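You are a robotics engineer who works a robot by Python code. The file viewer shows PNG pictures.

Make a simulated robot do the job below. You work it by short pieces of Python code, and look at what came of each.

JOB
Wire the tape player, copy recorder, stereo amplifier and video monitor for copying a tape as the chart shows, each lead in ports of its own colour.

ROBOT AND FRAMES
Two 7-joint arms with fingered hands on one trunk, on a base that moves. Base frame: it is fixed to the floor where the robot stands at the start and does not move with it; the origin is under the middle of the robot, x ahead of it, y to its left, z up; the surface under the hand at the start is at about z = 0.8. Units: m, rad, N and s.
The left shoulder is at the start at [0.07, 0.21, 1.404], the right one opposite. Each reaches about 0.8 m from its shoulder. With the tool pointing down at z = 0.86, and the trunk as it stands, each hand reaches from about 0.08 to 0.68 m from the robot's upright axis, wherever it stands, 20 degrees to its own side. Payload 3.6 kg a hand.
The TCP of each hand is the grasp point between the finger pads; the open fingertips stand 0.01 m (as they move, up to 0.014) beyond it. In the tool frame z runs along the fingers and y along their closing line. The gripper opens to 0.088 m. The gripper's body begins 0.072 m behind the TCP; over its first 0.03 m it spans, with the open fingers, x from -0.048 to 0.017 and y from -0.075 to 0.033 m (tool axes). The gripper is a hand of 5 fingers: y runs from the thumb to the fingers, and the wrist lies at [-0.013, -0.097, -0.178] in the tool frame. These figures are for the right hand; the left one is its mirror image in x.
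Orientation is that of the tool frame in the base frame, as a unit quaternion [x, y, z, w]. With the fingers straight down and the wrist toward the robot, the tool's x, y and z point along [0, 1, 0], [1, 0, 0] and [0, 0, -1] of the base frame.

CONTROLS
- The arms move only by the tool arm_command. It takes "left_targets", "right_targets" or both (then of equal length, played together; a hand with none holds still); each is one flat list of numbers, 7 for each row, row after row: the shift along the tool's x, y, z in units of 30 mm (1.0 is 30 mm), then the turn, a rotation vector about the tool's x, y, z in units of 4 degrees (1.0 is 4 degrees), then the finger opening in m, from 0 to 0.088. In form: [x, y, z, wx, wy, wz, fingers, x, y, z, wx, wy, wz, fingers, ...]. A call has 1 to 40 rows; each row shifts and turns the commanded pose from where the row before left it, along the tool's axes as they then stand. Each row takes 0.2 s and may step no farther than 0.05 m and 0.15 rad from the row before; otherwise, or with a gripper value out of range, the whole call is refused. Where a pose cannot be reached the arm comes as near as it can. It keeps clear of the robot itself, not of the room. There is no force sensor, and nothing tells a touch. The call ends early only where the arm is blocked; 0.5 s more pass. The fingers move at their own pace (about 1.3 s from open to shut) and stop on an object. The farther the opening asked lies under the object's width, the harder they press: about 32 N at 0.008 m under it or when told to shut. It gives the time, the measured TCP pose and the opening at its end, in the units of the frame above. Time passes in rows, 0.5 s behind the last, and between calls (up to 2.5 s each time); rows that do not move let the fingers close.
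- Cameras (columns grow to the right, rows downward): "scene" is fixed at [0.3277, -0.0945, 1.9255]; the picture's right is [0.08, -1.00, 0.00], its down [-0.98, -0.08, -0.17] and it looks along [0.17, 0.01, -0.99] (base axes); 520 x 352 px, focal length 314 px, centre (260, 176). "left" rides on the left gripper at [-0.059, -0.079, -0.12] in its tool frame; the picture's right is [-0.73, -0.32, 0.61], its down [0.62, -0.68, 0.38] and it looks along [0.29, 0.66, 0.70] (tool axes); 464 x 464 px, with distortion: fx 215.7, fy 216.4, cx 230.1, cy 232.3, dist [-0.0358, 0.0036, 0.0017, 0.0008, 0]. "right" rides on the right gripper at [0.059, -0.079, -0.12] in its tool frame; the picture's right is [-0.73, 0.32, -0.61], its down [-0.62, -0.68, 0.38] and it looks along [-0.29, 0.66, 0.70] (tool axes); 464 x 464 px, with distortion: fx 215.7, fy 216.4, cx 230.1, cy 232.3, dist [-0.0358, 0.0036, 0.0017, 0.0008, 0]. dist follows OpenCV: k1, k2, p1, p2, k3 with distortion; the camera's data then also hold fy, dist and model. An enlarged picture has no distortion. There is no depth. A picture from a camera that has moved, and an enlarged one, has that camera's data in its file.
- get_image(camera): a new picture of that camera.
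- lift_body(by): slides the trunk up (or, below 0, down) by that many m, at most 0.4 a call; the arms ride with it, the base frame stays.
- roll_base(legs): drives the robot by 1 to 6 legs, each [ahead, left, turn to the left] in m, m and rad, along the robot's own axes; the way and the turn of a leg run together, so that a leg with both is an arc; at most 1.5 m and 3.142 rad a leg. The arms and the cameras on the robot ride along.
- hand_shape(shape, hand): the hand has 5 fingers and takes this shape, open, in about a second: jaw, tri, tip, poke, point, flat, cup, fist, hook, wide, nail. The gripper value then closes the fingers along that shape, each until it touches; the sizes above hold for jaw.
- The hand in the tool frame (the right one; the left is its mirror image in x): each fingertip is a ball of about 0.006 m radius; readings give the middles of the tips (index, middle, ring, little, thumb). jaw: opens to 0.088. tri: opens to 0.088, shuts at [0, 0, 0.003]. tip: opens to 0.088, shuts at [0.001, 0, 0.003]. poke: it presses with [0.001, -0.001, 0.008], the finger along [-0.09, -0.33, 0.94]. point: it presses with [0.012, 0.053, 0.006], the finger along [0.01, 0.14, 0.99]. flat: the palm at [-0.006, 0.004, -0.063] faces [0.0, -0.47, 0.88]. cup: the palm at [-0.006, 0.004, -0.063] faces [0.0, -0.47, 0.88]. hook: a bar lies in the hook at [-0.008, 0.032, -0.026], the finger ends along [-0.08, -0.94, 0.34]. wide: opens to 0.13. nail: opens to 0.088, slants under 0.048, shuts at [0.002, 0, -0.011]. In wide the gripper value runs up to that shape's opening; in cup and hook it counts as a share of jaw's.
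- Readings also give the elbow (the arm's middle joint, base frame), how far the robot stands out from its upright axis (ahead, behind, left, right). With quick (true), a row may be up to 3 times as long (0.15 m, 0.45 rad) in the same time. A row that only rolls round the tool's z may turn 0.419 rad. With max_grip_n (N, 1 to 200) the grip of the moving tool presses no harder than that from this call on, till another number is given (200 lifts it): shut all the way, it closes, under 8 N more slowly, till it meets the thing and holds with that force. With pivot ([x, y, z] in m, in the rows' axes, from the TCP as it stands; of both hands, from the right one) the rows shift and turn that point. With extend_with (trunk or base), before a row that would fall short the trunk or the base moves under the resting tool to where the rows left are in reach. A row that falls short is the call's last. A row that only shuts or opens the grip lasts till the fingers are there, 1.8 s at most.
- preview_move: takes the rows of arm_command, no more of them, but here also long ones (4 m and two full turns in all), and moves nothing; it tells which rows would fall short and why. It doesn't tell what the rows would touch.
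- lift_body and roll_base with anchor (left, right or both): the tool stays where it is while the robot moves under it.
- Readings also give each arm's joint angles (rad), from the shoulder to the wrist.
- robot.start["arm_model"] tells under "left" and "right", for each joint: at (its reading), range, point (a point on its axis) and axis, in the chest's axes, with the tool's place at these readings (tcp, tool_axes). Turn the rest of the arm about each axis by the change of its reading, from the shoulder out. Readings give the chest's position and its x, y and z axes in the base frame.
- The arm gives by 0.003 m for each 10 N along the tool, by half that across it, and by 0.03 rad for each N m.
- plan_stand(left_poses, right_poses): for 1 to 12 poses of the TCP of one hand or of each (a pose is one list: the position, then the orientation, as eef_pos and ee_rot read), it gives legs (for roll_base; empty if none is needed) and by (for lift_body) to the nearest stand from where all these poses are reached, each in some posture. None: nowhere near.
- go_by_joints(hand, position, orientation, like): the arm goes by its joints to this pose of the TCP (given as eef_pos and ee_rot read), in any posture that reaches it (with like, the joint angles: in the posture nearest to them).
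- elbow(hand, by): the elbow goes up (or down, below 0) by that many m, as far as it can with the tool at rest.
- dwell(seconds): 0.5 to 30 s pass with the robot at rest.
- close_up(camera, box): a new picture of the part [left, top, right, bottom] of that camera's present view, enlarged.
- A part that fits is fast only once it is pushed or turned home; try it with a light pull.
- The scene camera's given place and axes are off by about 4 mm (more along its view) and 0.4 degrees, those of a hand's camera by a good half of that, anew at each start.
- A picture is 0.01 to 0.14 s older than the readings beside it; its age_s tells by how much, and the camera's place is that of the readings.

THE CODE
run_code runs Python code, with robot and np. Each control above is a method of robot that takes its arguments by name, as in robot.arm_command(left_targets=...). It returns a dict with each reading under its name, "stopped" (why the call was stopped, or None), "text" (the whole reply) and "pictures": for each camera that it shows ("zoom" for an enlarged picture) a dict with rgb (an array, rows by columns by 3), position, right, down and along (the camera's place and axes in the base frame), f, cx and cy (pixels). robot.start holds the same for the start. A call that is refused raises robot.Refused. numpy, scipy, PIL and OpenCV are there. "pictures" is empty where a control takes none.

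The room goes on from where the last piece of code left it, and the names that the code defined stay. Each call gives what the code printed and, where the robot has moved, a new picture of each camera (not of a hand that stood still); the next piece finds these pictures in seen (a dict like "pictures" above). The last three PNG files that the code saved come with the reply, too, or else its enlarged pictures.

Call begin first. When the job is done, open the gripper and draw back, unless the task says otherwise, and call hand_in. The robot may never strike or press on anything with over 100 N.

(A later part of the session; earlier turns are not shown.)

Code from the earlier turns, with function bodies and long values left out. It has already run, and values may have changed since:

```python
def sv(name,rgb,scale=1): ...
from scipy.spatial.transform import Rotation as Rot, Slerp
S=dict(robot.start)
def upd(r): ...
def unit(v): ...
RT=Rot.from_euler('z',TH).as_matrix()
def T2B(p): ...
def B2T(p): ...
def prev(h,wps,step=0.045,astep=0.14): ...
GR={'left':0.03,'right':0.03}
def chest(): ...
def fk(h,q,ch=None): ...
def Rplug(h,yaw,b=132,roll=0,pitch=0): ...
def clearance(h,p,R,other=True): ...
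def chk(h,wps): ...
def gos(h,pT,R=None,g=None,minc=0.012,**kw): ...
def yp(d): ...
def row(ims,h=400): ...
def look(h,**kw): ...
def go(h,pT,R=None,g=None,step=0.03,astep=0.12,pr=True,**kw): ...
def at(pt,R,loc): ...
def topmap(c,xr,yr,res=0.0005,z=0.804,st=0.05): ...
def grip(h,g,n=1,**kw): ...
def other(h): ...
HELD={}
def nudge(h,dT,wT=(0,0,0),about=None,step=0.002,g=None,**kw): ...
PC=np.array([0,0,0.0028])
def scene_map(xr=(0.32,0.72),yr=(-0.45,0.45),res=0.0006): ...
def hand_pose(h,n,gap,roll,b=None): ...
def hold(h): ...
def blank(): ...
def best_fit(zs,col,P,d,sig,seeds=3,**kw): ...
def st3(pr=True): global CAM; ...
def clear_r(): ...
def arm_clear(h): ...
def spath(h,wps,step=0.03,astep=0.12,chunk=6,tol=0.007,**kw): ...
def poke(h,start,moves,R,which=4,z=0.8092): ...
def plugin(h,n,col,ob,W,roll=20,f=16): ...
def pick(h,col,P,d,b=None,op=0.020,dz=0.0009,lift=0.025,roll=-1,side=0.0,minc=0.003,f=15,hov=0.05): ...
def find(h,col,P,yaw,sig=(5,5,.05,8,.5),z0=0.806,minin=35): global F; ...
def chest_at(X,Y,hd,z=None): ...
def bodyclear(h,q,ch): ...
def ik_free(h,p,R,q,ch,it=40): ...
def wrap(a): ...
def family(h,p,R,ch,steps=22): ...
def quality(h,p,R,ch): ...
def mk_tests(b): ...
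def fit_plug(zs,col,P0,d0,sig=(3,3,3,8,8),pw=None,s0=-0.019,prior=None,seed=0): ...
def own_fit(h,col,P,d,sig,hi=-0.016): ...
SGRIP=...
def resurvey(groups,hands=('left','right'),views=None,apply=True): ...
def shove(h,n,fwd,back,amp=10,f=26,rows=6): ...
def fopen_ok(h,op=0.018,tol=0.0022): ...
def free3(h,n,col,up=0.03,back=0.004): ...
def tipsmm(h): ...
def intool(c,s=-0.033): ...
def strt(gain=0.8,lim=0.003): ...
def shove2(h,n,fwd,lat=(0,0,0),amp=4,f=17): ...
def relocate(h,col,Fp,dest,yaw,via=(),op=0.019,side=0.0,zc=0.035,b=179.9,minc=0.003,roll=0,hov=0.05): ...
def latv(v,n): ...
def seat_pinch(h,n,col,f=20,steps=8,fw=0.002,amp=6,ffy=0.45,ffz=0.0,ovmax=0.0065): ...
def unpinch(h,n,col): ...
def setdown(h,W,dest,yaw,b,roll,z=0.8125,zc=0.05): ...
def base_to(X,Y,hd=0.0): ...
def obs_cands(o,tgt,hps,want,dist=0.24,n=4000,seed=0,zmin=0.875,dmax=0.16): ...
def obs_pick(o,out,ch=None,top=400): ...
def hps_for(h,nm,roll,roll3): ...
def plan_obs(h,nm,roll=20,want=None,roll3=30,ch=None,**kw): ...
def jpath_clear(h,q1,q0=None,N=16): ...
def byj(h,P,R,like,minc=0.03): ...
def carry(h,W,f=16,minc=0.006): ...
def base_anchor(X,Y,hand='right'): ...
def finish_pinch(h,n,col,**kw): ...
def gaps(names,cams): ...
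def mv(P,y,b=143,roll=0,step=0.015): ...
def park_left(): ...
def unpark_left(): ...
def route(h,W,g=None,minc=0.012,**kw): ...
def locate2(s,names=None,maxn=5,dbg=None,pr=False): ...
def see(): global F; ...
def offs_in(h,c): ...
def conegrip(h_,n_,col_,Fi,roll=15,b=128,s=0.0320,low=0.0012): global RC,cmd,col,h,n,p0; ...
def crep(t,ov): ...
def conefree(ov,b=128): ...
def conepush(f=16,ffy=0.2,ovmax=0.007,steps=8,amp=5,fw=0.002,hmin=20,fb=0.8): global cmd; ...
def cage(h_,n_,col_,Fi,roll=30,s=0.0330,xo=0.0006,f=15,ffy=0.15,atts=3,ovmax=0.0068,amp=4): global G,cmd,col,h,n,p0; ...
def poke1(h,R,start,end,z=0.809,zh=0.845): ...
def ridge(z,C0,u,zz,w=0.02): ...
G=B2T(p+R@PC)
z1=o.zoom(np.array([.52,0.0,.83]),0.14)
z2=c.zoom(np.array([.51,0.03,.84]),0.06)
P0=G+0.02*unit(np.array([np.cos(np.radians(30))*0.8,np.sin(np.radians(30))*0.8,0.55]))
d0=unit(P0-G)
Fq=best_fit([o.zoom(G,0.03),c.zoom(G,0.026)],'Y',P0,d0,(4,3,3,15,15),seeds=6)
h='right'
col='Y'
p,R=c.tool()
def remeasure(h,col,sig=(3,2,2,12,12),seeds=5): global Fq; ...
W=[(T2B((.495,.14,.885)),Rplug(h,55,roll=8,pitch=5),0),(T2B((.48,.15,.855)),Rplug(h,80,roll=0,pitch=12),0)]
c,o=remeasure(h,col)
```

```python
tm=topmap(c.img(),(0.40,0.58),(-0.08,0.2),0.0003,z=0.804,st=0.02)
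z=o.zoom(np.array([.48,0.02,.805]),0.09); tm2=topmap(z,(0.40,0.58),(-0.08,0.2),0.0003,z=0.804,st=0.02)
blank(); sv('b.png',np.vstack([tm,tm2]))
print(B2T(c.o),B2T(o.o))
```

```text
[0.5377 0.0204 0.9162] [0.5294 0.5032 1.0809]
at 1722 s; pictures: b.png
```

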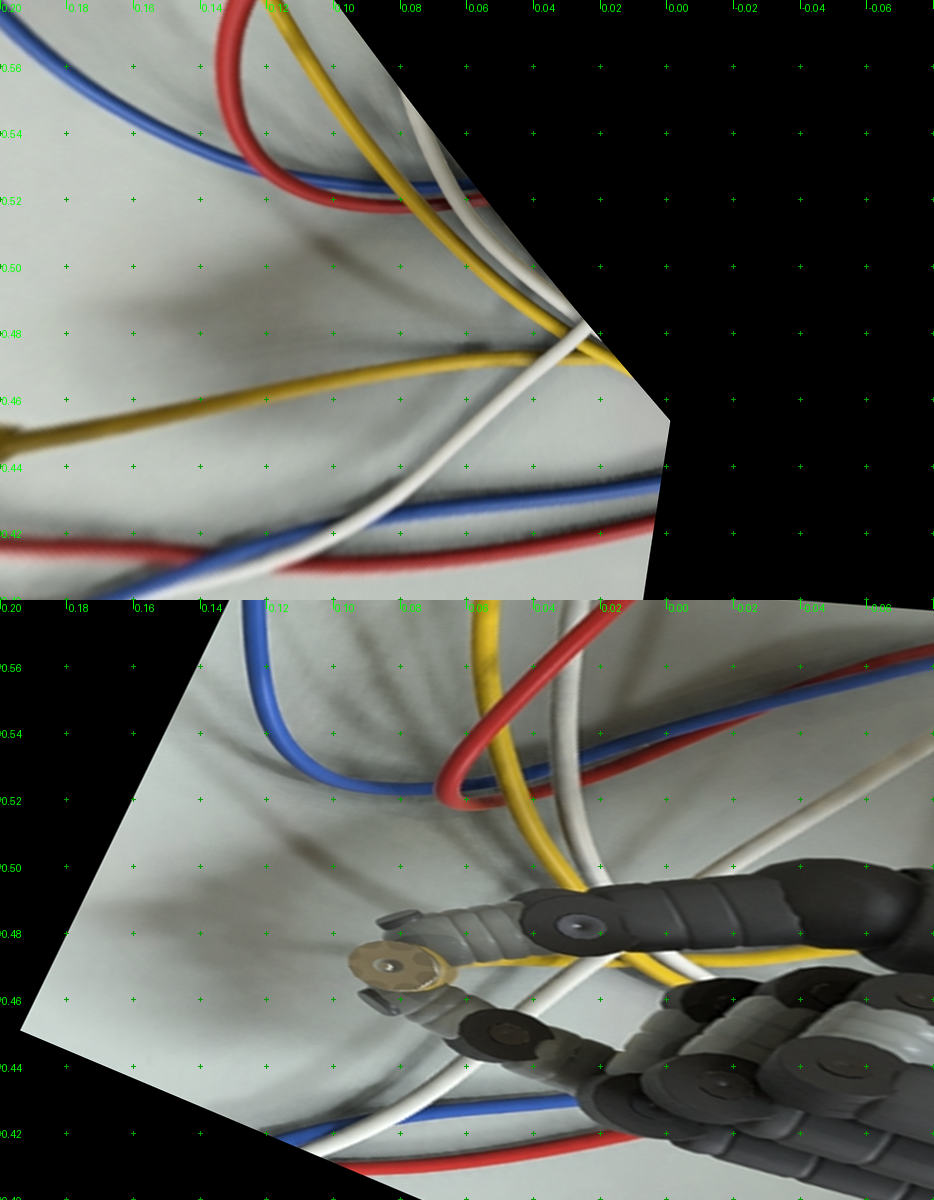

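```python
h='right'; col='Y'
R1=Rplug(h,86,roll=0,pitch=28)
W=[(T2B(at([.493,.145,.822],R1,PC)),R1,0)]
W2=[(T2B(at([.494,.11,.813],R1,PC)),R1,0),(T2B(at([.494,.075,.811],R1,PC)),R1,0)]
print(chk(h,W+W2),prev(h,W+W2))
spath(h,W,step=0.012,astep=0.08,max_grip_n=10)
c,o=remeasure(h,col)
spath(h,W2[:1],step=0.008,astep=0.08,max_grip_n=10)
c,o=remeasure(h,col)
z=o.zoom(np.array([.49,0.0,.805]),0.12)
blank(); sv('b.png',row(Fq['ims'])); sv('c.png',z['rgb'],1.5); sv('d.png',scene_map((0.32,0.72),(-0.40,0.42),0.0006))
```

```text
(0.023424991753918774, 'table:th1') every row is in reach
right fingertips at the last pose, as now bent (base frame): [[0.482, 0.113, 0.81], [0.49, 0.103, 0.86], [0.492, 0.114, 0.872], [0.493, 0.122, 0.879], [0.496, 0.114, 0.812]]
plug [0.4949 0.1647 0.8261] [85.7 19.8] [44, 23] G [0.494  0.1446 0.8213] hold 20.6 n 0 1 w 0.0051 [[1.2, 5.8, 3.2], [-7.1, -3.0, -47.0], [0.1, -7.3, 2.1]]
plug [0.4939 0.1298 0.8159] [88.5 12.5] [36, 29] G [0.4935 0.1098 0.813 ] hold 20.2 n 0 1 w 0.0051 [[1.2, 5.8, 3.2], [-7.1, -3.0, -47.0], [0.1, -7.3, 2.1]]
at 1725 s; pictures: scene, right, b.png, c.png, d.png
```

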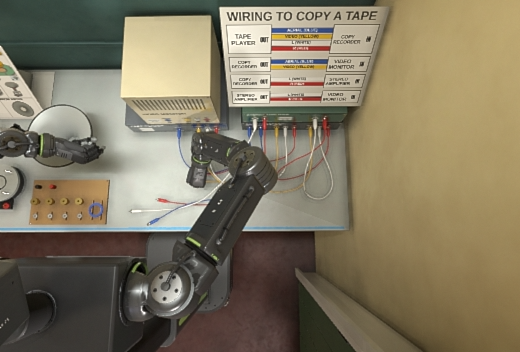

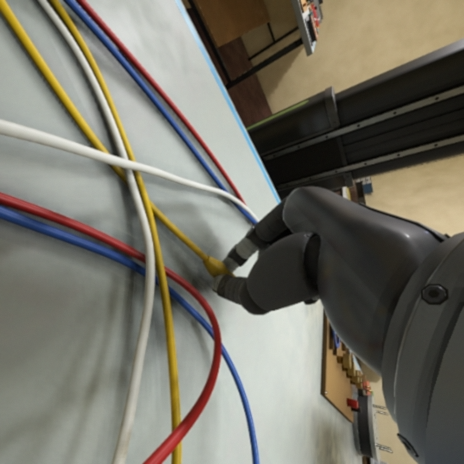

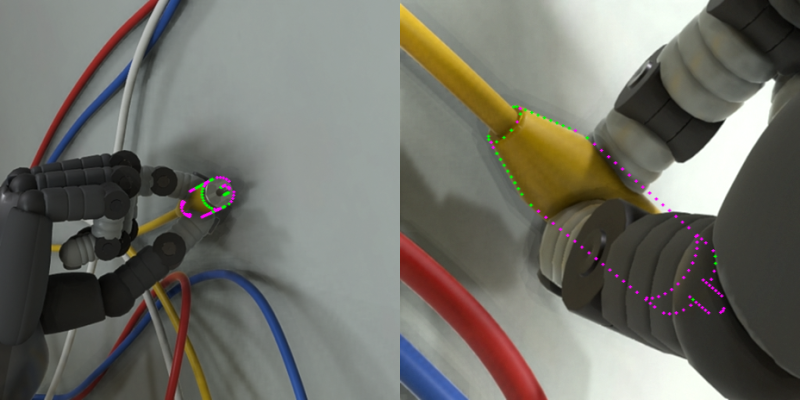

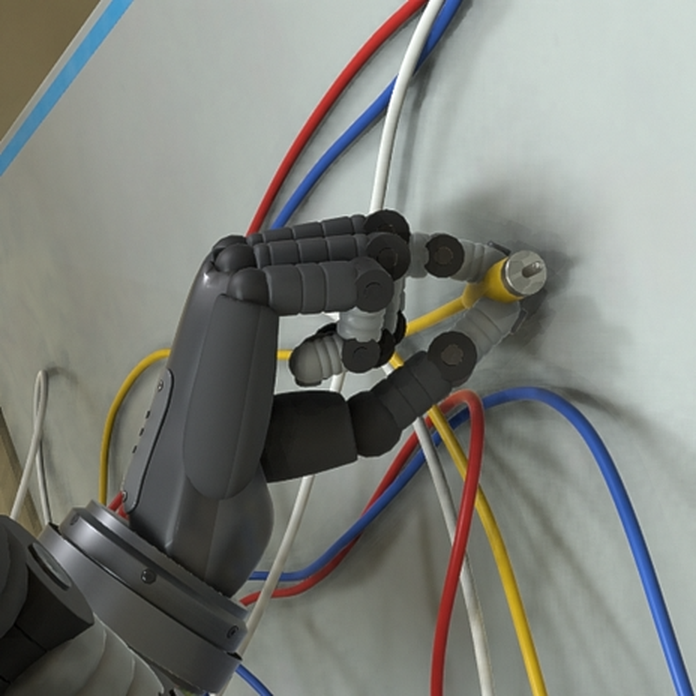

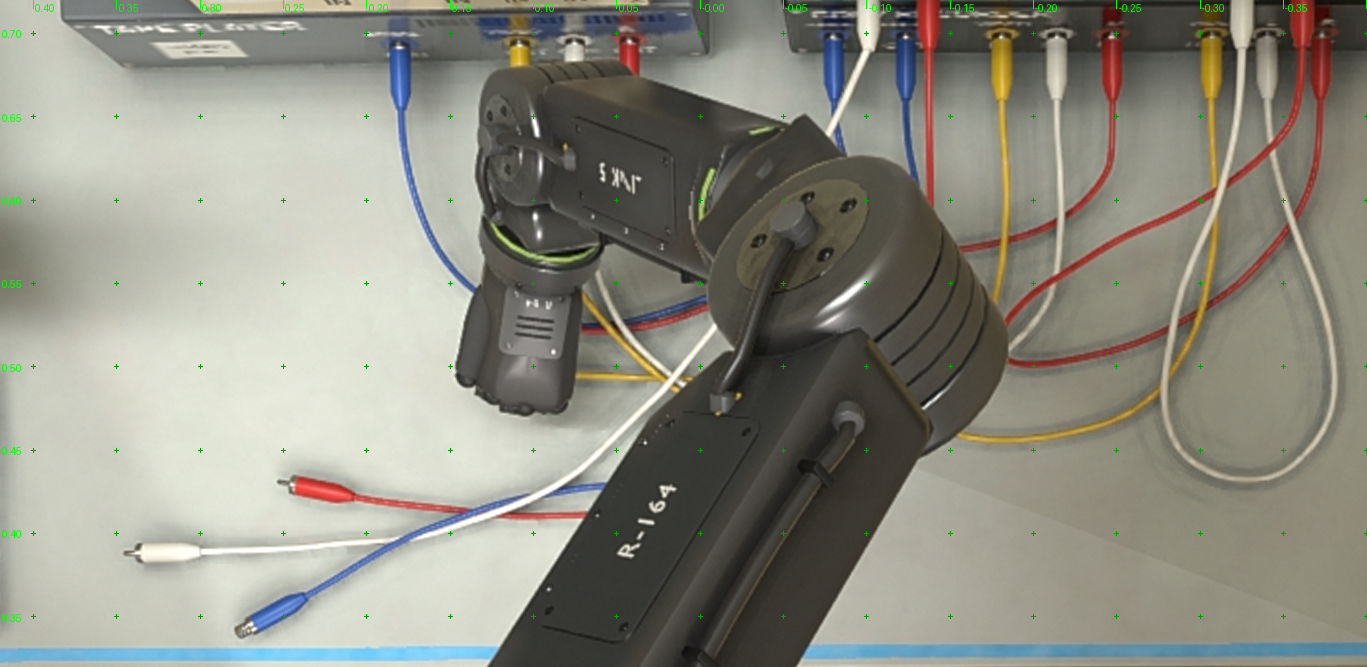

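```python
h='right'; col='Y'
R1=Rplug(h,86,roll=0,pitch=32)
spath(h,[(T2B(at([.491,.07,.810],R1,PC)),R1,0)],step=0.008,astep=0.08,max_grip_n=10)
grip(h,0.017,n=2); nudge(h,[0,0.01,0.09],step=0.015); HELD.pop(h,None)
Rdown=RT@np.array([[0,1,0],[1,0,0],[0,0,-1.]]).T
print(Rdown, S[h+'_joint angles'])
for P in ((.46,-.2,.88),(.47,-.2,.81),(.34,-.22,.81),(.34,-.34,.81)):
    for yw in (0,20):
        R_=RT@Rot.from_euler('z',yw,degrees=True).as_matrix()@np.array([[0,1,0],[1,0,0],[0,0,-1.]]).T
        v,q=quality(h,T2B(P),R_,chest()); print(P,yw,round(v,2),q.round(2),B2T(fk(h,q)[2][3]).round(2),clearance(h,T2B(P),R_))
o=look('left',maxn=4); blank(); sv('b.png',o.zoom(np.array([.49,0.0,.805]),0.14)['rgb'],1.5)
```

```text
right grip 0.0157 ix [0.0, 0.0135, 0.0035] th [0.0005, -0.016, 0.0031]
[[-0.0793  0.9968  0.    ]
 [ 0.9968  0.0793  0.    ]
 [ 0.      0.     -1.    ]] [1.515, 0.759, -2.208, 1.7, -0.96, 1.155, 0.574]
(0.46, -0.2, 0.88) 0 0.5 [-0.63  0.64  0.53  1.93  0.93 -0.91 -0.22] [ 0.08 -0.14  1.08] (0.09099999999999998, 'table:th1')
(0.46, -0.2, 0.88) 20 0.49 [-0.64  0.77  0.51  1.81  1.29 -0.93 -0.68] [ 0.09 -0.17  1.11] (0.09099999999999998, 'table:th1')
(0.47, -0.2, 0.81) 0 0.81 [ 0.61  1.47 -1.67  1.7  -0.54 -0.27  2.1 ] [ 0.23 -0.25  1.24] (0.021000000000000026, 'table:th1')
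(0.47, -0.2, 0.81) 20 0.93 [-0.18  1.42 -0.76  1.58 -0.38  0.1   1.57] [ 0.21 -0.25  1.22] (0.021000000000000026, 'table:th1')
(0.34, -0.22, 0.81) 0 0.45 [-0.71  0.26  0.77  1.8   1.12 -0.93 -0.84] [ 0.03 -0.05  1.06] (0.021000000000000026, 'table:th1')
(0.34, -0.22, 0.81) 20 0.39 [-0.76  0.45  0.69  1.68 -1.74  0.98  1.96] [ 0.03 -0.1   1.08] (0.021000000000000026, 'table:th1')
(0.34, -0.34, 0.81) 0 -0.39 [-1.54  1.62  0.04  1.32  1.26  0.61  0.44] [ 0.22 -0.25  1.26] (0.021000000000000026, 'table:th1')
(0.34, -0.34, 0.81) 20 -0.66 [-1.81  1.81  0.05  1.14  1.18  0.92  0.45] [ 0.27 -0.24  1.24] (0.019608042027193295, 'wall:wrist')
at 1730 s; pictures: scene, right, b.png
```

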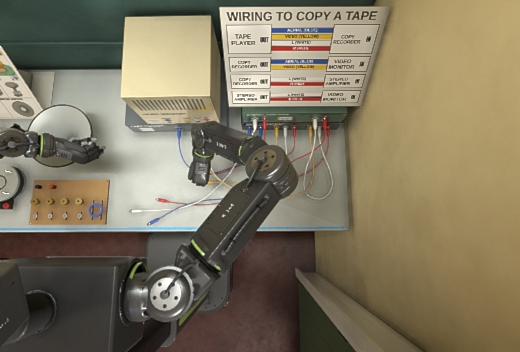

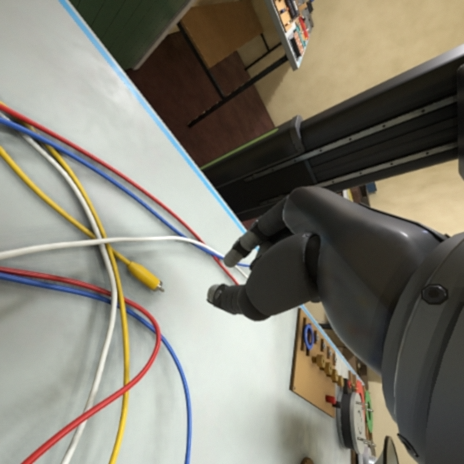

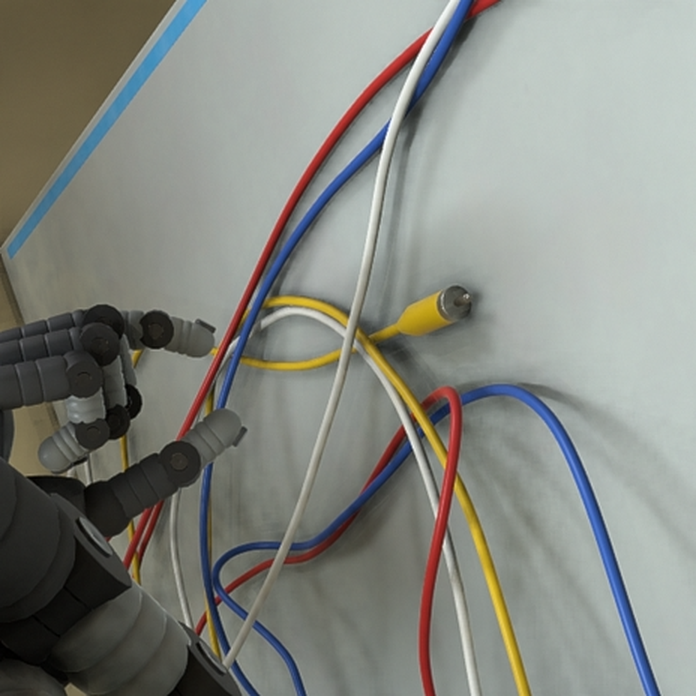

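```python
h='right'
def Rdn(yw,tilt=0,side=0):
    return RT@Rot.from_euler('z',yw,degrees=True).as_matrix()@Rot.from_euler('y',-tilt,degrees=True).as_matrix()@Rot.from_euler('x',side,degrees=True).as_matrix()@np.array([[0,1,0],[1,0,0],[0,0,-1.]]).T
for yw,tl in ((-20,0),(-40,0),(-40,15),(-60,10)):
    R_=Rdn(yw,tl); print(yw,tl,'finger',B2T(R_@[-0.09,-0.33,0.94]).round(2))
    for P in ((.46,-.2,.90),(.47,-.2,.81),(.34,-.22,.81),(.34,-.34,.81)):
        v,q=quality(h,T2B(P),R_,chest()); print('  ',P,round(v,2),q.round(2),B2T(fk(h,q)[2][3]).round(2),clearance(h,T2B(P),R_))
```

```text
-20 0 finger [-0.34  0.03 -0.94]
   (0.46, -0.2, 0.9) 0.44 [-0.71  0.72  0.49  2.07  0.58 -0.94  0.45] [ 0.07 -0.16  1.11] (0.111, 'table:th1')
   (0.47, -0.2, 0.81) 0.72 [ 0.7   1.45 -1.76  1.79 -0.19 -0.56  2.06] [ 0.24 -0.25  1.24] (0.021000000000000026, 'table:th1')
   (0.34, -0.22, 0.81) 0.4 [-0.75  0.22  0.7   1.9   0.8  -0.78 -0.31] [ 0.01 -0.03  1.06] (0.021000000000000026, 'table:th1')
   (0.34, -0.34, 0.81) 0.55 [-0.6   0.45  0.85  1.48  1.11 -0.84 -0.63] [ 0.06 -0.1   1.06] (0.021000000000000026, 'table:th1')
-40 0 finger [-0.31  0.14 -0.94]
   (0.46, -0.2, 0.9) 0.33 [-0.75  0.89  0.34  2.13  0.31 -1.09  1.12] [ 0.09 -0.19  1.14] (0.111, 'table:th1')
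   (0.47, -0.2, 0.81) 0.58 [ 0.87  1.39 -1.93  1.84  0.03 -0.84  2.2 ] [ 0.26 -0.24  1.23] (0.021000000000000026, 'table:th1')
   (0.34, -0.22, 0.81) 0.38 [-0.77  0.21  0.61  1.97  0.36 -0.78  0.34] [ 0.01 -0.03  1.06] (0.021000000000000026, 'table:th1')
   (0.34, -0.34, 0.81) 0.54 [-0.51  0.31  0.9   1.6   0.69 -0.86 -0.18] [ 0.08 -0.06  1.03] (0.021000000000000026, 'table:th1')
-40 15 finger [-0.12 -0.02 -0.99]
   (0.46, -0.2, 0.9) 0.35 [-0.79  0.75  0.28  2.17 -0.14 -0.96  1.27] [ 0.06 -0.16  1.12] (0.10488331657862839, 'table:th1')
   (0.47, -0.2, 0.81) 0.58 [-0.57  0.48  0.2   1.85 -0.29 -0.72  1.12] [ 0.08 -0.09  1.05] (0.014883316578628411, 'table:th1')
   (0.34, -0.22, 0.81) 0.3 [-0.85  1.37 -0.54  1.94 -0.69 -1.11  2.56] [ 0.16 -0.25  1.22] (0.014883316578628411, 'table:th1')
   (0.34, -0.34, 0.81) 0.52 [-0.63  1.51 -0.83  1.6   2.34  0.88 -0.17] [ 0.19 -0.25  1.25] (0.014883316578628411, 'table:th1')
-60 10 finger [-0.16  0.1  -0.98]
   (0.46, -0.2, 0.9) 0.17 [-0.36  0.12  0.47  2.16 -0.26 -1.24  0.73] [0.12 0.   1.  ] (0.10704954332923856, 'table:th1')
   (0.47, -0.2, 0.81) 0.36 [-0.41  0.3   0.25  1.85 -0.35 -1.06  1.12] [ 0.11 -0.05  1.01] (0.017049543329238588, 'table:th1')
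   (0.34, -0.22, 0.81) 0.36 [-0.79  0.2   0.44  2.01 -0.29 -0.81  1.12] [ 0.01 -0.02  1.06] (0.017049543329238588, 'table:th1')
   (0.34, -0.34, 0.81) 0.51 [-0.62  0.29  0.72  1.7   0.13 -0.67  0.67] [ 0.05 -0.05  1.04] (0.017049543329238588, 'table:th1')
at 1730 s; pictures: none, as the robot has not moved
```

```python
h='right'
gos(h,(.46,.09,.96),Rplug(h,70,pitch=15),pr=True,step=0.025)
Rk=Rdn(-30,5)
byj(h,(.44,.1,.97),Rplug(h,45),[-0.15,1.25,-0.46,2.22,-1.2,0.78,0.71],minc=0.02)
byj(h,(.40,-.13,.90),Rk,[-0.8,0.45,0.45,2.1,0.2,-0.95,0.8],minc=0.02)
upd(robot.hand_shape(shape='poke',hand=h)); GR[h]=S[h+'_gripper_width']; print(GR[h],S[h+'_fingertips'])
c=look(h,maxn=4); print(c.n)
blank(); sv('b.png',scene_map((0.32,0.72),(-0.42,0.2),0.0005))
```

```text
right at [0.461 0.089 0.959] q [ 1.53  1.12 -2.13  2.   -0.87  0.96  0.55] elb [ 0.36 -0.21  1.27]
joint path True [-0.16  1.28 -0.44  2.24 -1.17  0.77  0.72] (0.08636242761146044, 'frame', np.float64(1.0))
right [0.442 0.101 0.97 ] [-0.141, 1.3, -0.48, 2.244, -1.15, 0.744, 0.696] [ 0.21 -0.24  1.2 ] None
joint path True [-0.89  0.44  0.39  2.37  0.1  -0.96  0.74] (np.float64(0.04000022628045985), 'low', np.float64(1.0))
right [ 0.401 -0.13   0.901] [-0.901, 0.45, 0.389, 2.372, 0.103, -0.956, 0.759] [ 0.   -0.09  1.1 ] None
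0.0 [[0.0025, 0.0024, 0.0029], [-0.0072, -0.002, -0.035], [-0.0202, -0.0054, -0.0421], [-0.0318, -0.0065, -0.0462], [0.0115, 0.0021, -0.0314]]
4
at 1739 s; pictures: scene, right, b.png
```

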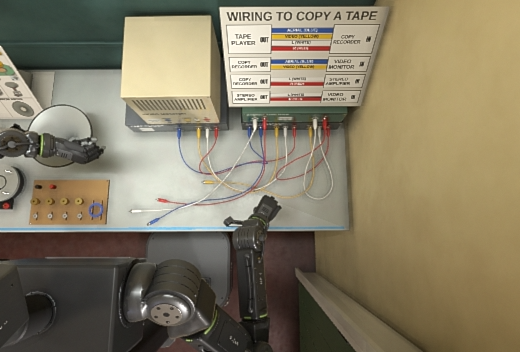

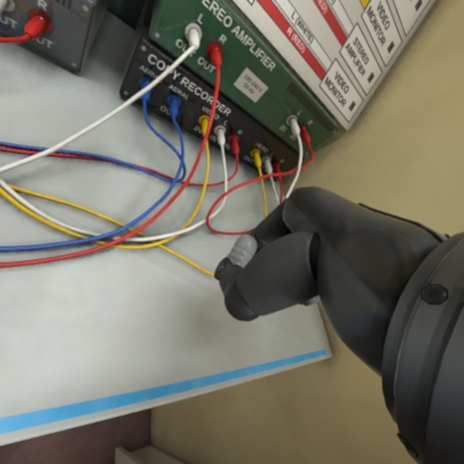

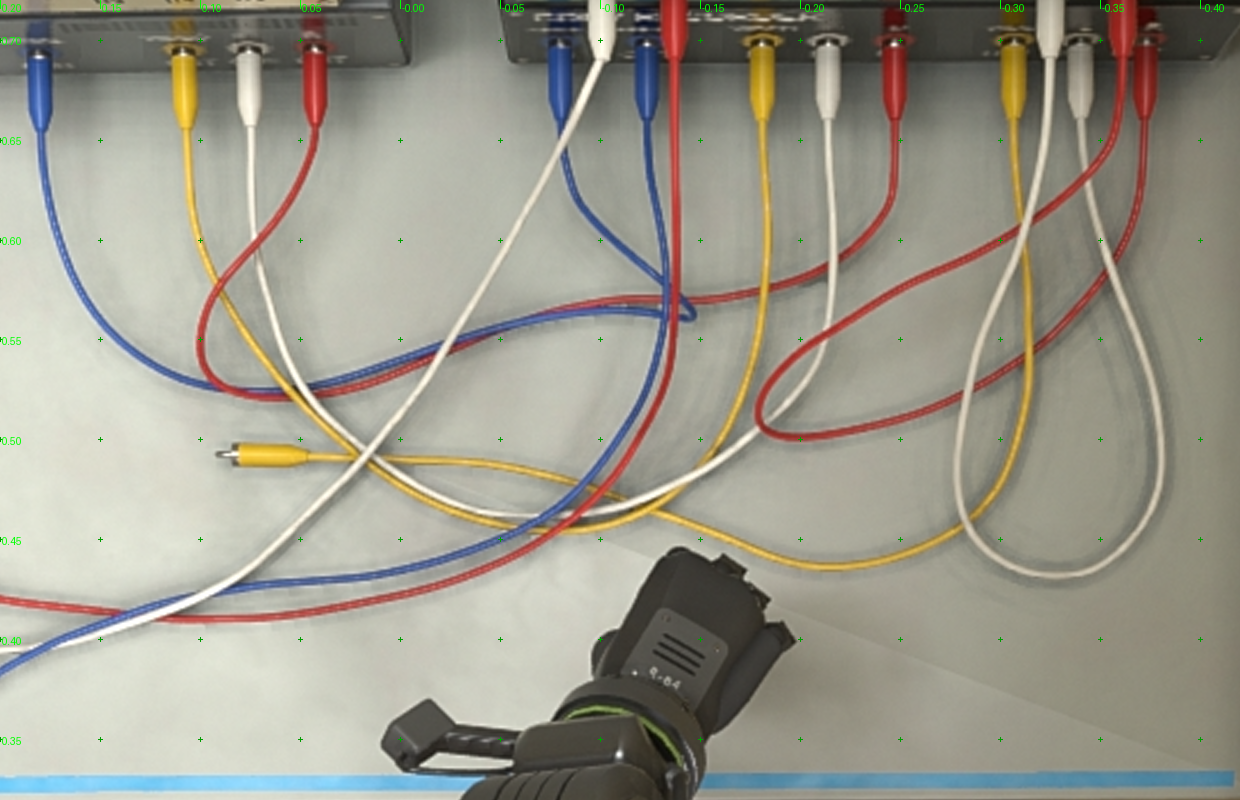

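```python
h='right'; tv=np.array(S[h+'_fingertips'][0])
pts=[(.462,-.205,.845),(.462,-.205,.8075),(.345,-.235,.8075),(.34,-.33,.8075)]
print(prev(h,[(T2B(at(p_,Rk,tv)),Rk,GR[h]) for p_ in pts]))
gos(h,at(pts[0],Rk,tv),Rk,pr=False,minc=0.004,step=0.02); c=look(h,maxn=4); print(c.n)
go(h,at([.462,-.205,.815],Rk,tv),Rk,pr=False,step=0.008); c=look(h,maxn=4)
go(h,at(pts[1],Rk,tv),Rk,pr=False,step=0.004); c=look(h,maxn=4); p,R=c.tool(); print(B2T(p+R@tv),S[h+'_fingertips'][0])
go(h,at([.40,-.22,.8075],Rk,tv),Rk,pr=False,step=0.007); c=look(h,maxn=4); p,R=c.tool(); print(B2T(p+R@tv),c.n)
blank(); sv('b.png',scene_map((0.32,0.72),(-0.42,0.2),0.0006))
```

```text
every row is in reach
right fingertips at the last pose, as now bent (base frame): [[0.364, -0.302, 0.806], [0.353, -0.307, 0.844], [0.343, -0.318, 0.85], [0.337, -0.327, 0.855], [0.365, -0.293, 0.841]]
4
[ 0.4626 -0.2051  0.8092] [0.0022, -0.0008, 0.003]
[ 0.4011 -0.2189  0.8081] 4
at 1746 s; pictures: scene, right, b.png
```

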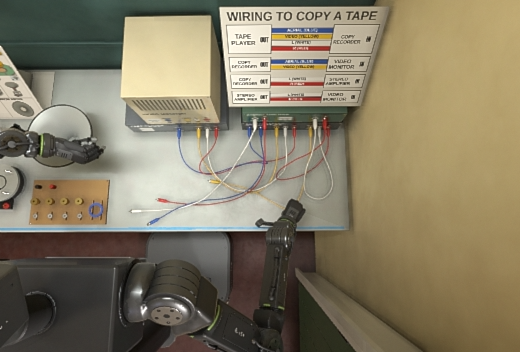

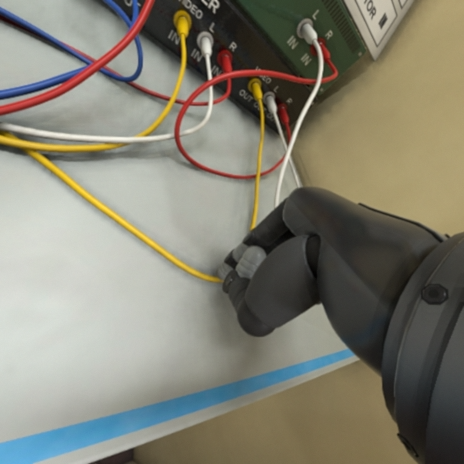

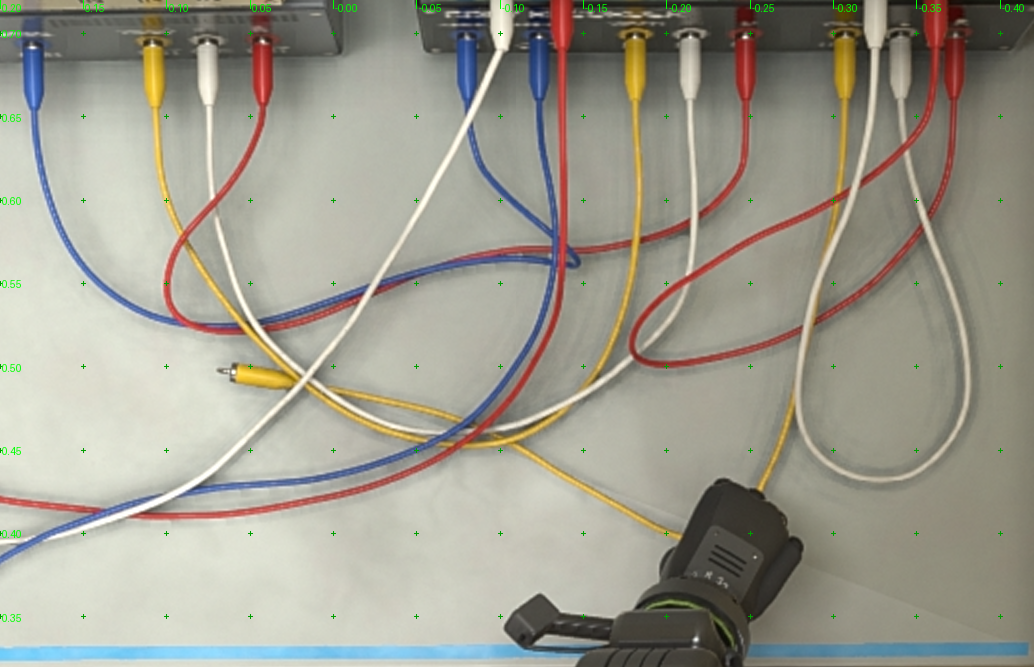

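```python
h='right'; tv=np.array(S[h+'_fingertips'][0])
go(h,at([.37,-.228,.8072],Rk,tv),Rk,pr=False,step=0.005); m0=scene_map((0.32,0.60),(-0.36,0.14),0.0006)
go(h,at([.345,-.236,.8072],Rk,tv),Rk,pr=False,step=0.005); c=look(h,maxn=4); p,R=c.tool(); print(B2T(p+R@tv),c.n,S[h+'_fingertips'][0])
blank(); sv('b.png',np.vstack([m0,scene_map((0.32,0.60),(-0.36,0.14),0.0006)]))
```

```text
[ 0.3463 -0.2358  0.8092] 4 [0.0031, -0.0026, 0.001]
at 1750 s; pictures: scene, right, b.png
```

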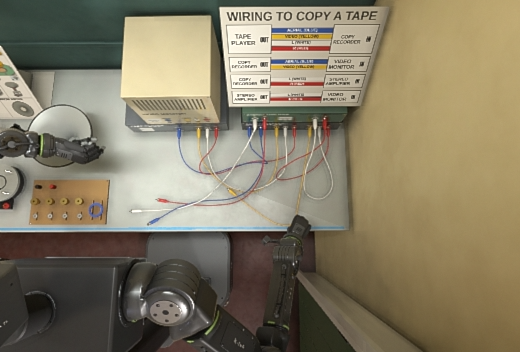

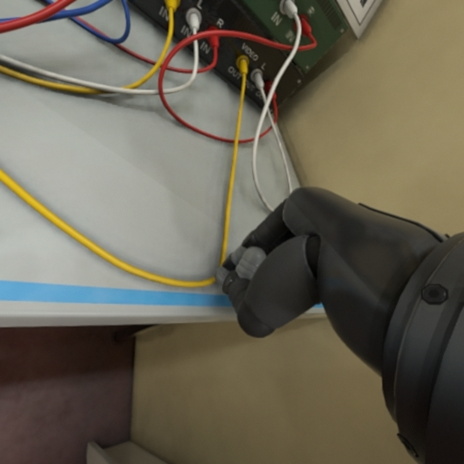

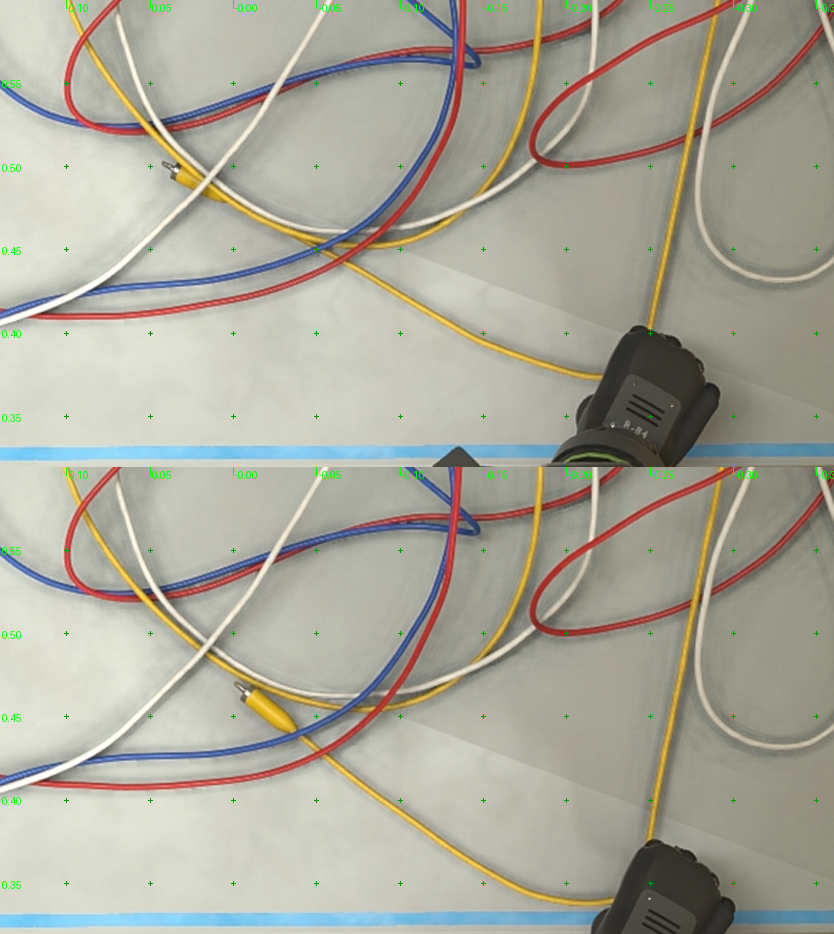

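```python
h='right'; tv=np.array(S[h+'_fingertips'][0])
go(h,at([.347,-.29,.8076],Rk,tv),Rk,pr=False,step=0.005); m0=scene_map((0.30,0.56),(-0.40,0.14),0.0006)
go(h,at([.345,-.335,.8076],Rk,tv),Rk,pr=True,step=0.005); c=look(h,maxn=4); p,R=c.tool(); print(B2T(p+R@tv),c.n,S[h+'_fingertips'][0],arm_clear(h))
blank(); sv('b.png',np.vstack([m0,scene_map((0.30,0.56),(-0.40,0.14),0.0006)]))
```

```text
right at [ 0.346 -0.337  0.811] q [-1.04  0.86  0.42  1.54  0.57 -0.17  0.68] elb [ 0.05 -0.19  1.17]
[ 0.345  -0.3331  0.8106] 3 [0.0005, 0.0018, 0.0036] (0.06778265630042414, 'frame')
at 1756 s; pictures: scene, right, b.png
```

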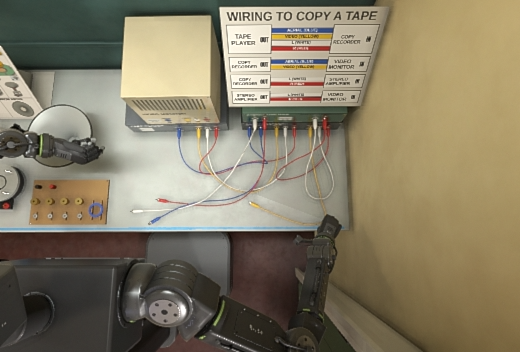

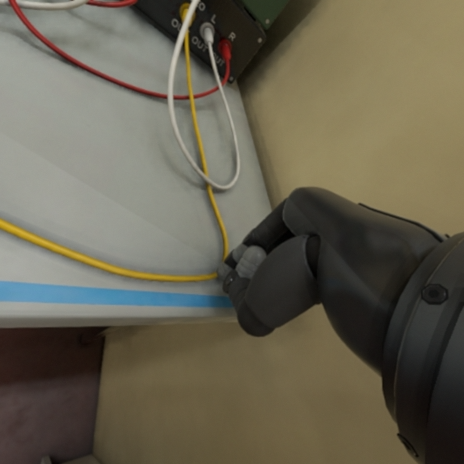

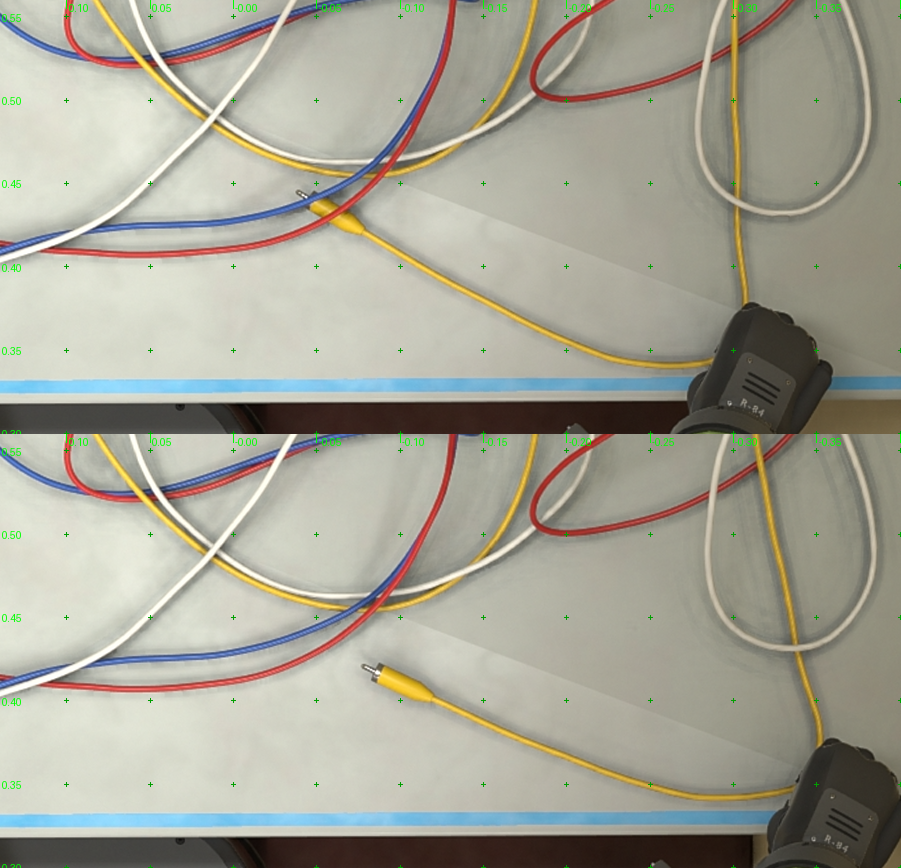

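```python
h='right'; tv=np.array(S[h+'_fingertips'][0])
go(h,at([.36,-.32,.809],Rk,tv),Rk,pr=False,step=0.005); go(h,at([.36,-.31,.87],Rk,tv),Rk,pr=False,step=0.015)
gos(h,at([.35,-.27,.88],Rk,tv),Rk,pr=True,step=0.02)
blank(); sv('b.png',scene_map((0.30,0.72),(-0.42,0.42),0.0006))
for yw in (65,55,45,35,25):
    for dz in (0,-0.06):
        ch=chest_at(.133,.2626,0,1.295+dz)
        v,q=quality(h,T2B((.408,-.104,.807)),Rplug(h,yw),ch); print(yw,dz,round(v,2),q.round(2),B2T(fk(h,q,ch)[2][3]).round(2))
for Yb in (.2,.15):
        ch=chest_at(.133,Yb,0,1.295)
        v,q=quality(h,T2B((.408,-.104,.807)),Rplug(h,65),ch); print(Yb,round(v,2),q.round(2),B2T(fk(h,q,ch)[2][3]).round(2))
```

```text
right at [ 0.347 -0.268  0.883] q [-1.08  0.54  0.71  2.02  0.64 -0.57  0.4 ] elb [-0.02 -0.12  1.15]
65 0 0.19 [ 1.08  1.09 -2.37  1.15 -0.18  1.22 -0.74] [ 0.33 -0.21  1.2 ]
65 -0.06 0.18 [ 1.21  1.31 -2.25  1.4  -0.43  1.23 -0.52] [ 0.29 -0.24  1.18]
55 0 0.26 [ 0.91  1.2  -2.12  1.22 -0.2   1.15 -0.64] [ 0.3  -0.22  1.2 ]
55 -0.06 0.28 [ 1.16  1.38 -2.22  1.46 -0.34  1.13 -0.49] [ 0.27 -0.24  1.19]
45 0 0.36 [ 0.82  1.26 -2.04  1.29 -0.1   1.05 -0.64] [ 0.28 -0.23  1.2 ]
45 -0.06 0.39 [ 1.08  1.44 -2.15  1.53 -0.24  1.03 -0.48] [ 0.25 -0.25  1.19]
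35 0 0.47 [ 0.7   1.31 -1.93  1.37  0.03  0.95 -0.65] [ 0.26 -0.24  1.21]
35 -0.06 0.51 [ 0.94  1.5  -2.05  1.6  -0.11  0.91 -0.51] [ 0.23 -0.25  1.2 ]
25 0 0.58 [ 0.11  1.35 -1.27  1.45 -0.01  0.83 -0.58] [ 0.22 -0.24  1.2 ]
25 -0.06 0.63 [-0.29  1.54 -0.83  1.68  0.01  0.79 -0.53] [ 0.21 -0.25  1.2 ]
0.2 0.35 [ 0.94  1.15 -2.07  1.37 -0.4   1.06 -0.52] [ 0.31 -0.28  1.2 ]
0.15 0.47 [ 0.88  1.13 -1.97  1.5  -0.49  0.94 -0.39] [ 0.31 -0.33  1.19]
at 1760 s; pictures: scene, right, b.png
```

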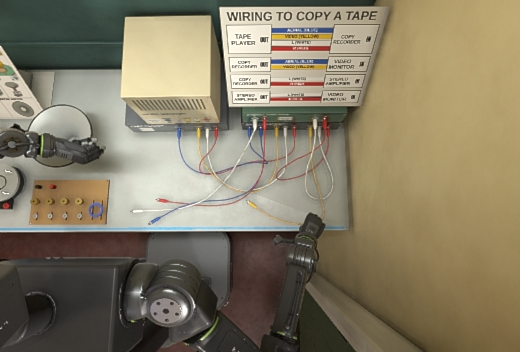

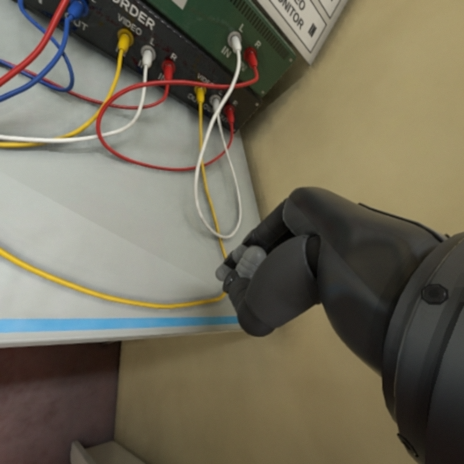

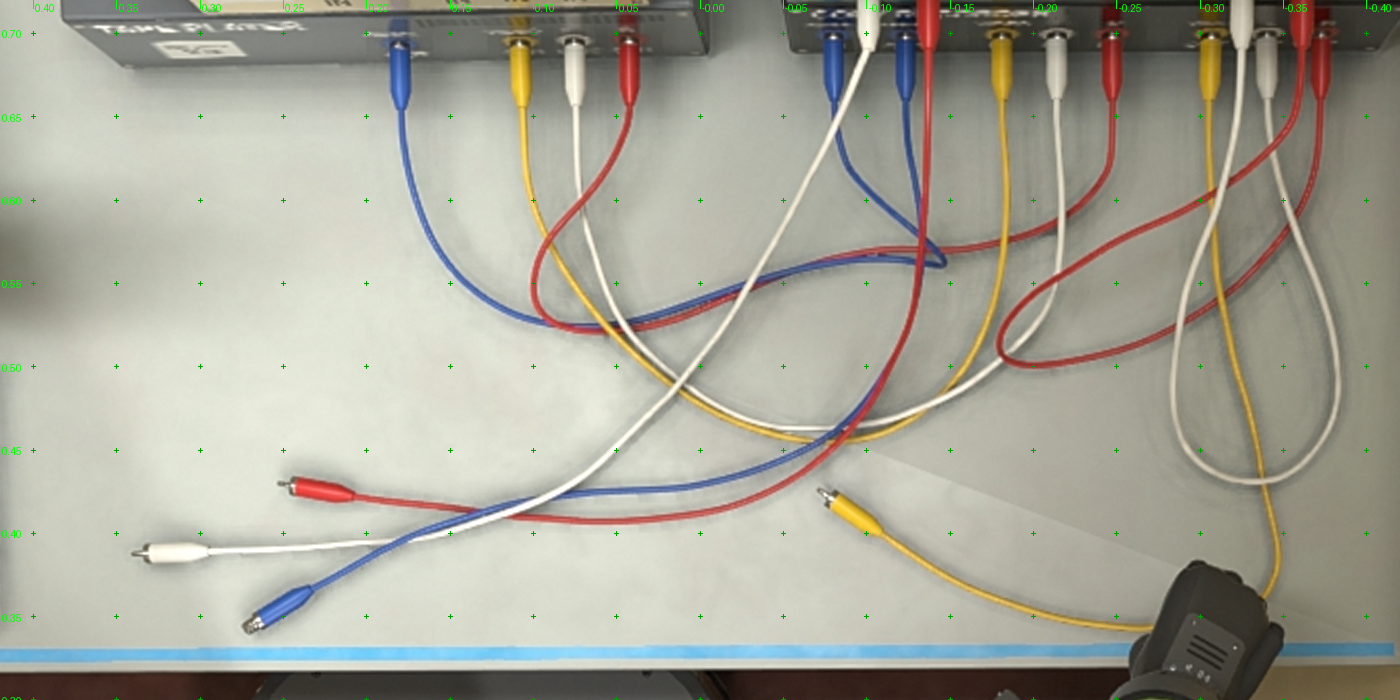

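```python
h='right'; n='monA'; col='B'
gos(h,(.40,-.13,.93),Rk,pr=True,step=0.025)
upd(robot.hand_shape(shape='tip',hand=h)); grip(h,0.019)
for yw in (123,115):
    for dz in (0,-0.06,0.05):
        ch=chest_at(.133,.2626,0,1.295+dz)
        v,q=quality(h,T2B((.359,.251,.807)),Rplug(h,yw),ch); print(yw,dz,round(v,2),q.round(2),B2T(fk(h,q,ch)[2][3]).round(2))
ob=plan_obs(h,n,roll=15,roll3=22)
hp1=hand_pose(h,n,0,15); print(quality(h,hp1[0],hp1[1],chest()))
Fl=find('left','B',[.348,.268],123)
blank(); sv('b.png',Fl['ims'][0])
```

```text
right at [ 0.4   -0.13   0.929] q [-0.79  0.24  0.52  2.45  0.24 -1.08  0.45] elb [ 0.01 -0.04  1.07]
right grip 0.0188 ix [0.0006, 0.0146, 0.0028] th [-0.0003, -0.0163, 0.0029]
123 0 0.27 [ 1.08  0.26 -2.17  1.39 -0.86  1.14 -0.12] [ 0.46 -0.    1.14]
123 -0.06 0.3 [ 1.24  0.32 -2.18  1.62 -0.82  1.11 -0.01] [ 0.48 -0.02  1.12]
123 0.05 0.27 [ 1.02  0.14 -2.3   1.15 -0.72  1.12 -0.3 ] [0.45 0.03 1.17]
115 0 0.38 [ 1.09  0.32 -2.19  1.46 -0.81  1.02 -0.09] [ 0.46 -0.02  1.14]
115 -0.06 0.36 [ 1.16  0.43 -2.08  1.68 -0.9   1.06  0.09] [ 0.46 -0.05  1.11]
115 0.05 0.34 [ 0.95  0.25 -2.15  1.22 -0.82  1.08 -0.19] [ 0.44 -0.    1.16]
obs [0.576 0.297 0.915] [-57.76  21.81  15.73   0.26 202.23 387.06] [ 0.37 -0.88 -0.31] [ 1.69  0.39 -2.42  1.74 -0.83  0.35  0.83]
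(np.float64(0.6637192968105106), array([ 1.2522,  0.6744, -1.8863,  1.8496,  0.3036, -0.626 , -0.1052]))
found [0.3458 0.2708 0.806 ] [121.8   0. ] [83] n 1 raw z,pitch [0.806 1.3  ]
at 1766 s; pictures: scene, right, b.png
```

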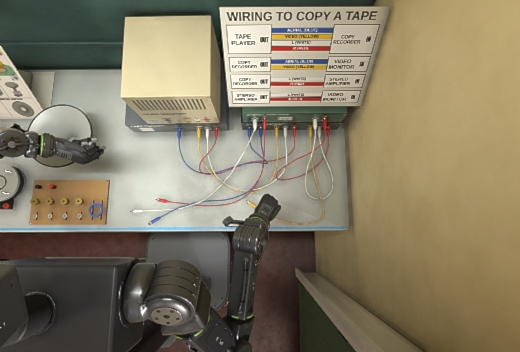

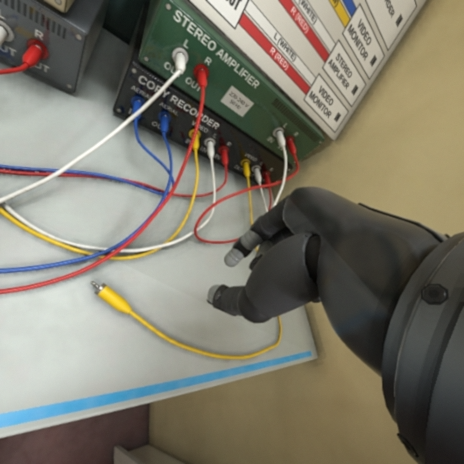

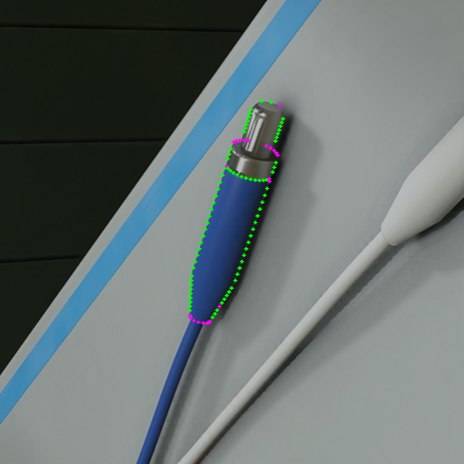

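```python
h='right'; n='monA'; col='B'
byj(h,(.44,.1,.97),Rplug(h,45),[-0.15,1.25,-0.46,2.22,-1.2,0.78,0.71],minc=0.02)
byj(h,(.375,.225,.89),Rplug(h,118),[1.2,0.45,-2.1,1.6,-0.85,1.1,0.0],minc=0.02)
R=Rplug(h,122); print(prev(h,[(T2B(at(Fl['P']-SGRIP*Fl['d'],R,PC)),R,0.019)]))
Fr=find('right','B',Fl['P'][:2],122,minin=25)
blank(); sv('b.png',Fr['ims'][0])
```

```text
joint path True [-0.15  1.27 -0.45  2.23 -1.18  0.78  0.72] (np.float64(0.07125267640426347), 'low', np.float64(0.0))
right [0.44  0.099 0.97 ] [-0.159, 1.3, -0.457, 2.25, -1.15, 0.749, 0.693] [ 0.21 -0.24  1.19] None
joint path True [ 1.27  0.48 -2.11  1.72 -0.85  1.14  0.04] (np.float64(0.030006819914227156), 'low', np.float64(1.0))
right [0.375 0.225 0.89 ] [1.248, 0.496, -2.087, 1.733, -0.876, 1.143, 0.058] [ 0.46 -0.07  1.19] None
every row is in reach
right fingertips at the last pose, as now bent (base frame): [[0.323, 0.271, 0.806], [0.353, 0.261, 0.839], [0.353, 0.266, 0.854], [0.353, 0.268, 0.866], [0.348, 0.29, 0.806]]
found [0.3455 0.2723 0.806 ] [121.7   0. ] [76] n 0 raw z,pitch [ 0.806 -0.7  ]
at 1771 s; pictures: scene, right, b.png
```

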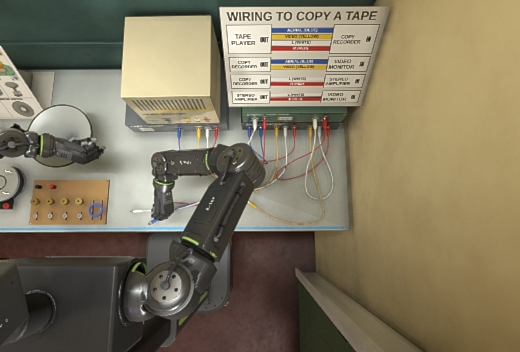

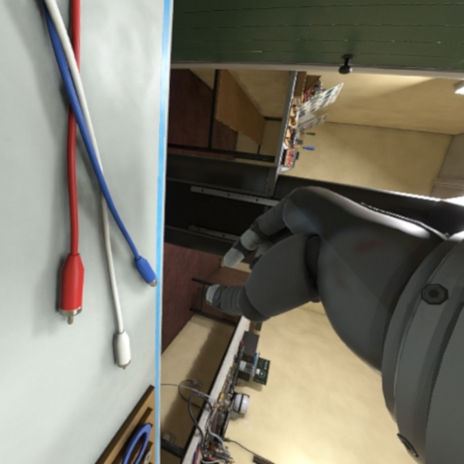

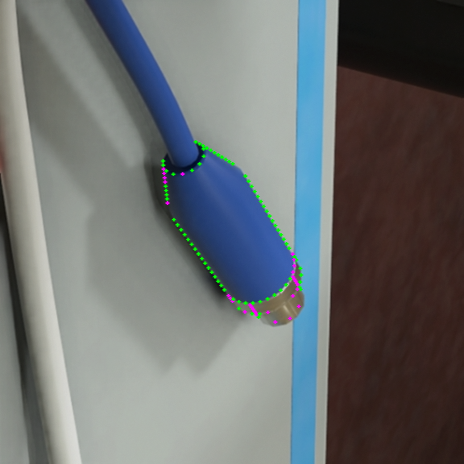

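```python
h='right'; n='monA'; col='B'
pick(h,col,Fr['P'],Fr['d'],op=.019,dz=.0006,lift=0.025,f=13)
print(tipsmm(h),S[h+'_joint angles'],arm_clear(h))
```

```text
pick err [-0.  -0.1 -0.4] n 0 inl [43] thumb x -0.001
right grip 0.0104 ix [0.0005, 0.0105, 0.0025] th [-0.0003, -0.0085, 0.0028]
right grip 0.0095 ix [0.0008, 0.0104, 0.0028] th [0.0003, -0.008, 0.002]
lifted w 0.008 offs [0.9, 2.1] inl [35] dx [-0.1  0.5 -0.8 -4.1  0.6]
[[-0.5, 10.3, 3.3], [-6.8, -0.5, -48.9], [-0.2, -9.3, 1.1]] [1.105, 0.333, -2.096, 1.52, -0.915, 1.155, -0.005] (0.1031208385949744, 'table')
at 1778 s; pictures: scene, right, 8634_zoom.png, 8639_zoom.png
```

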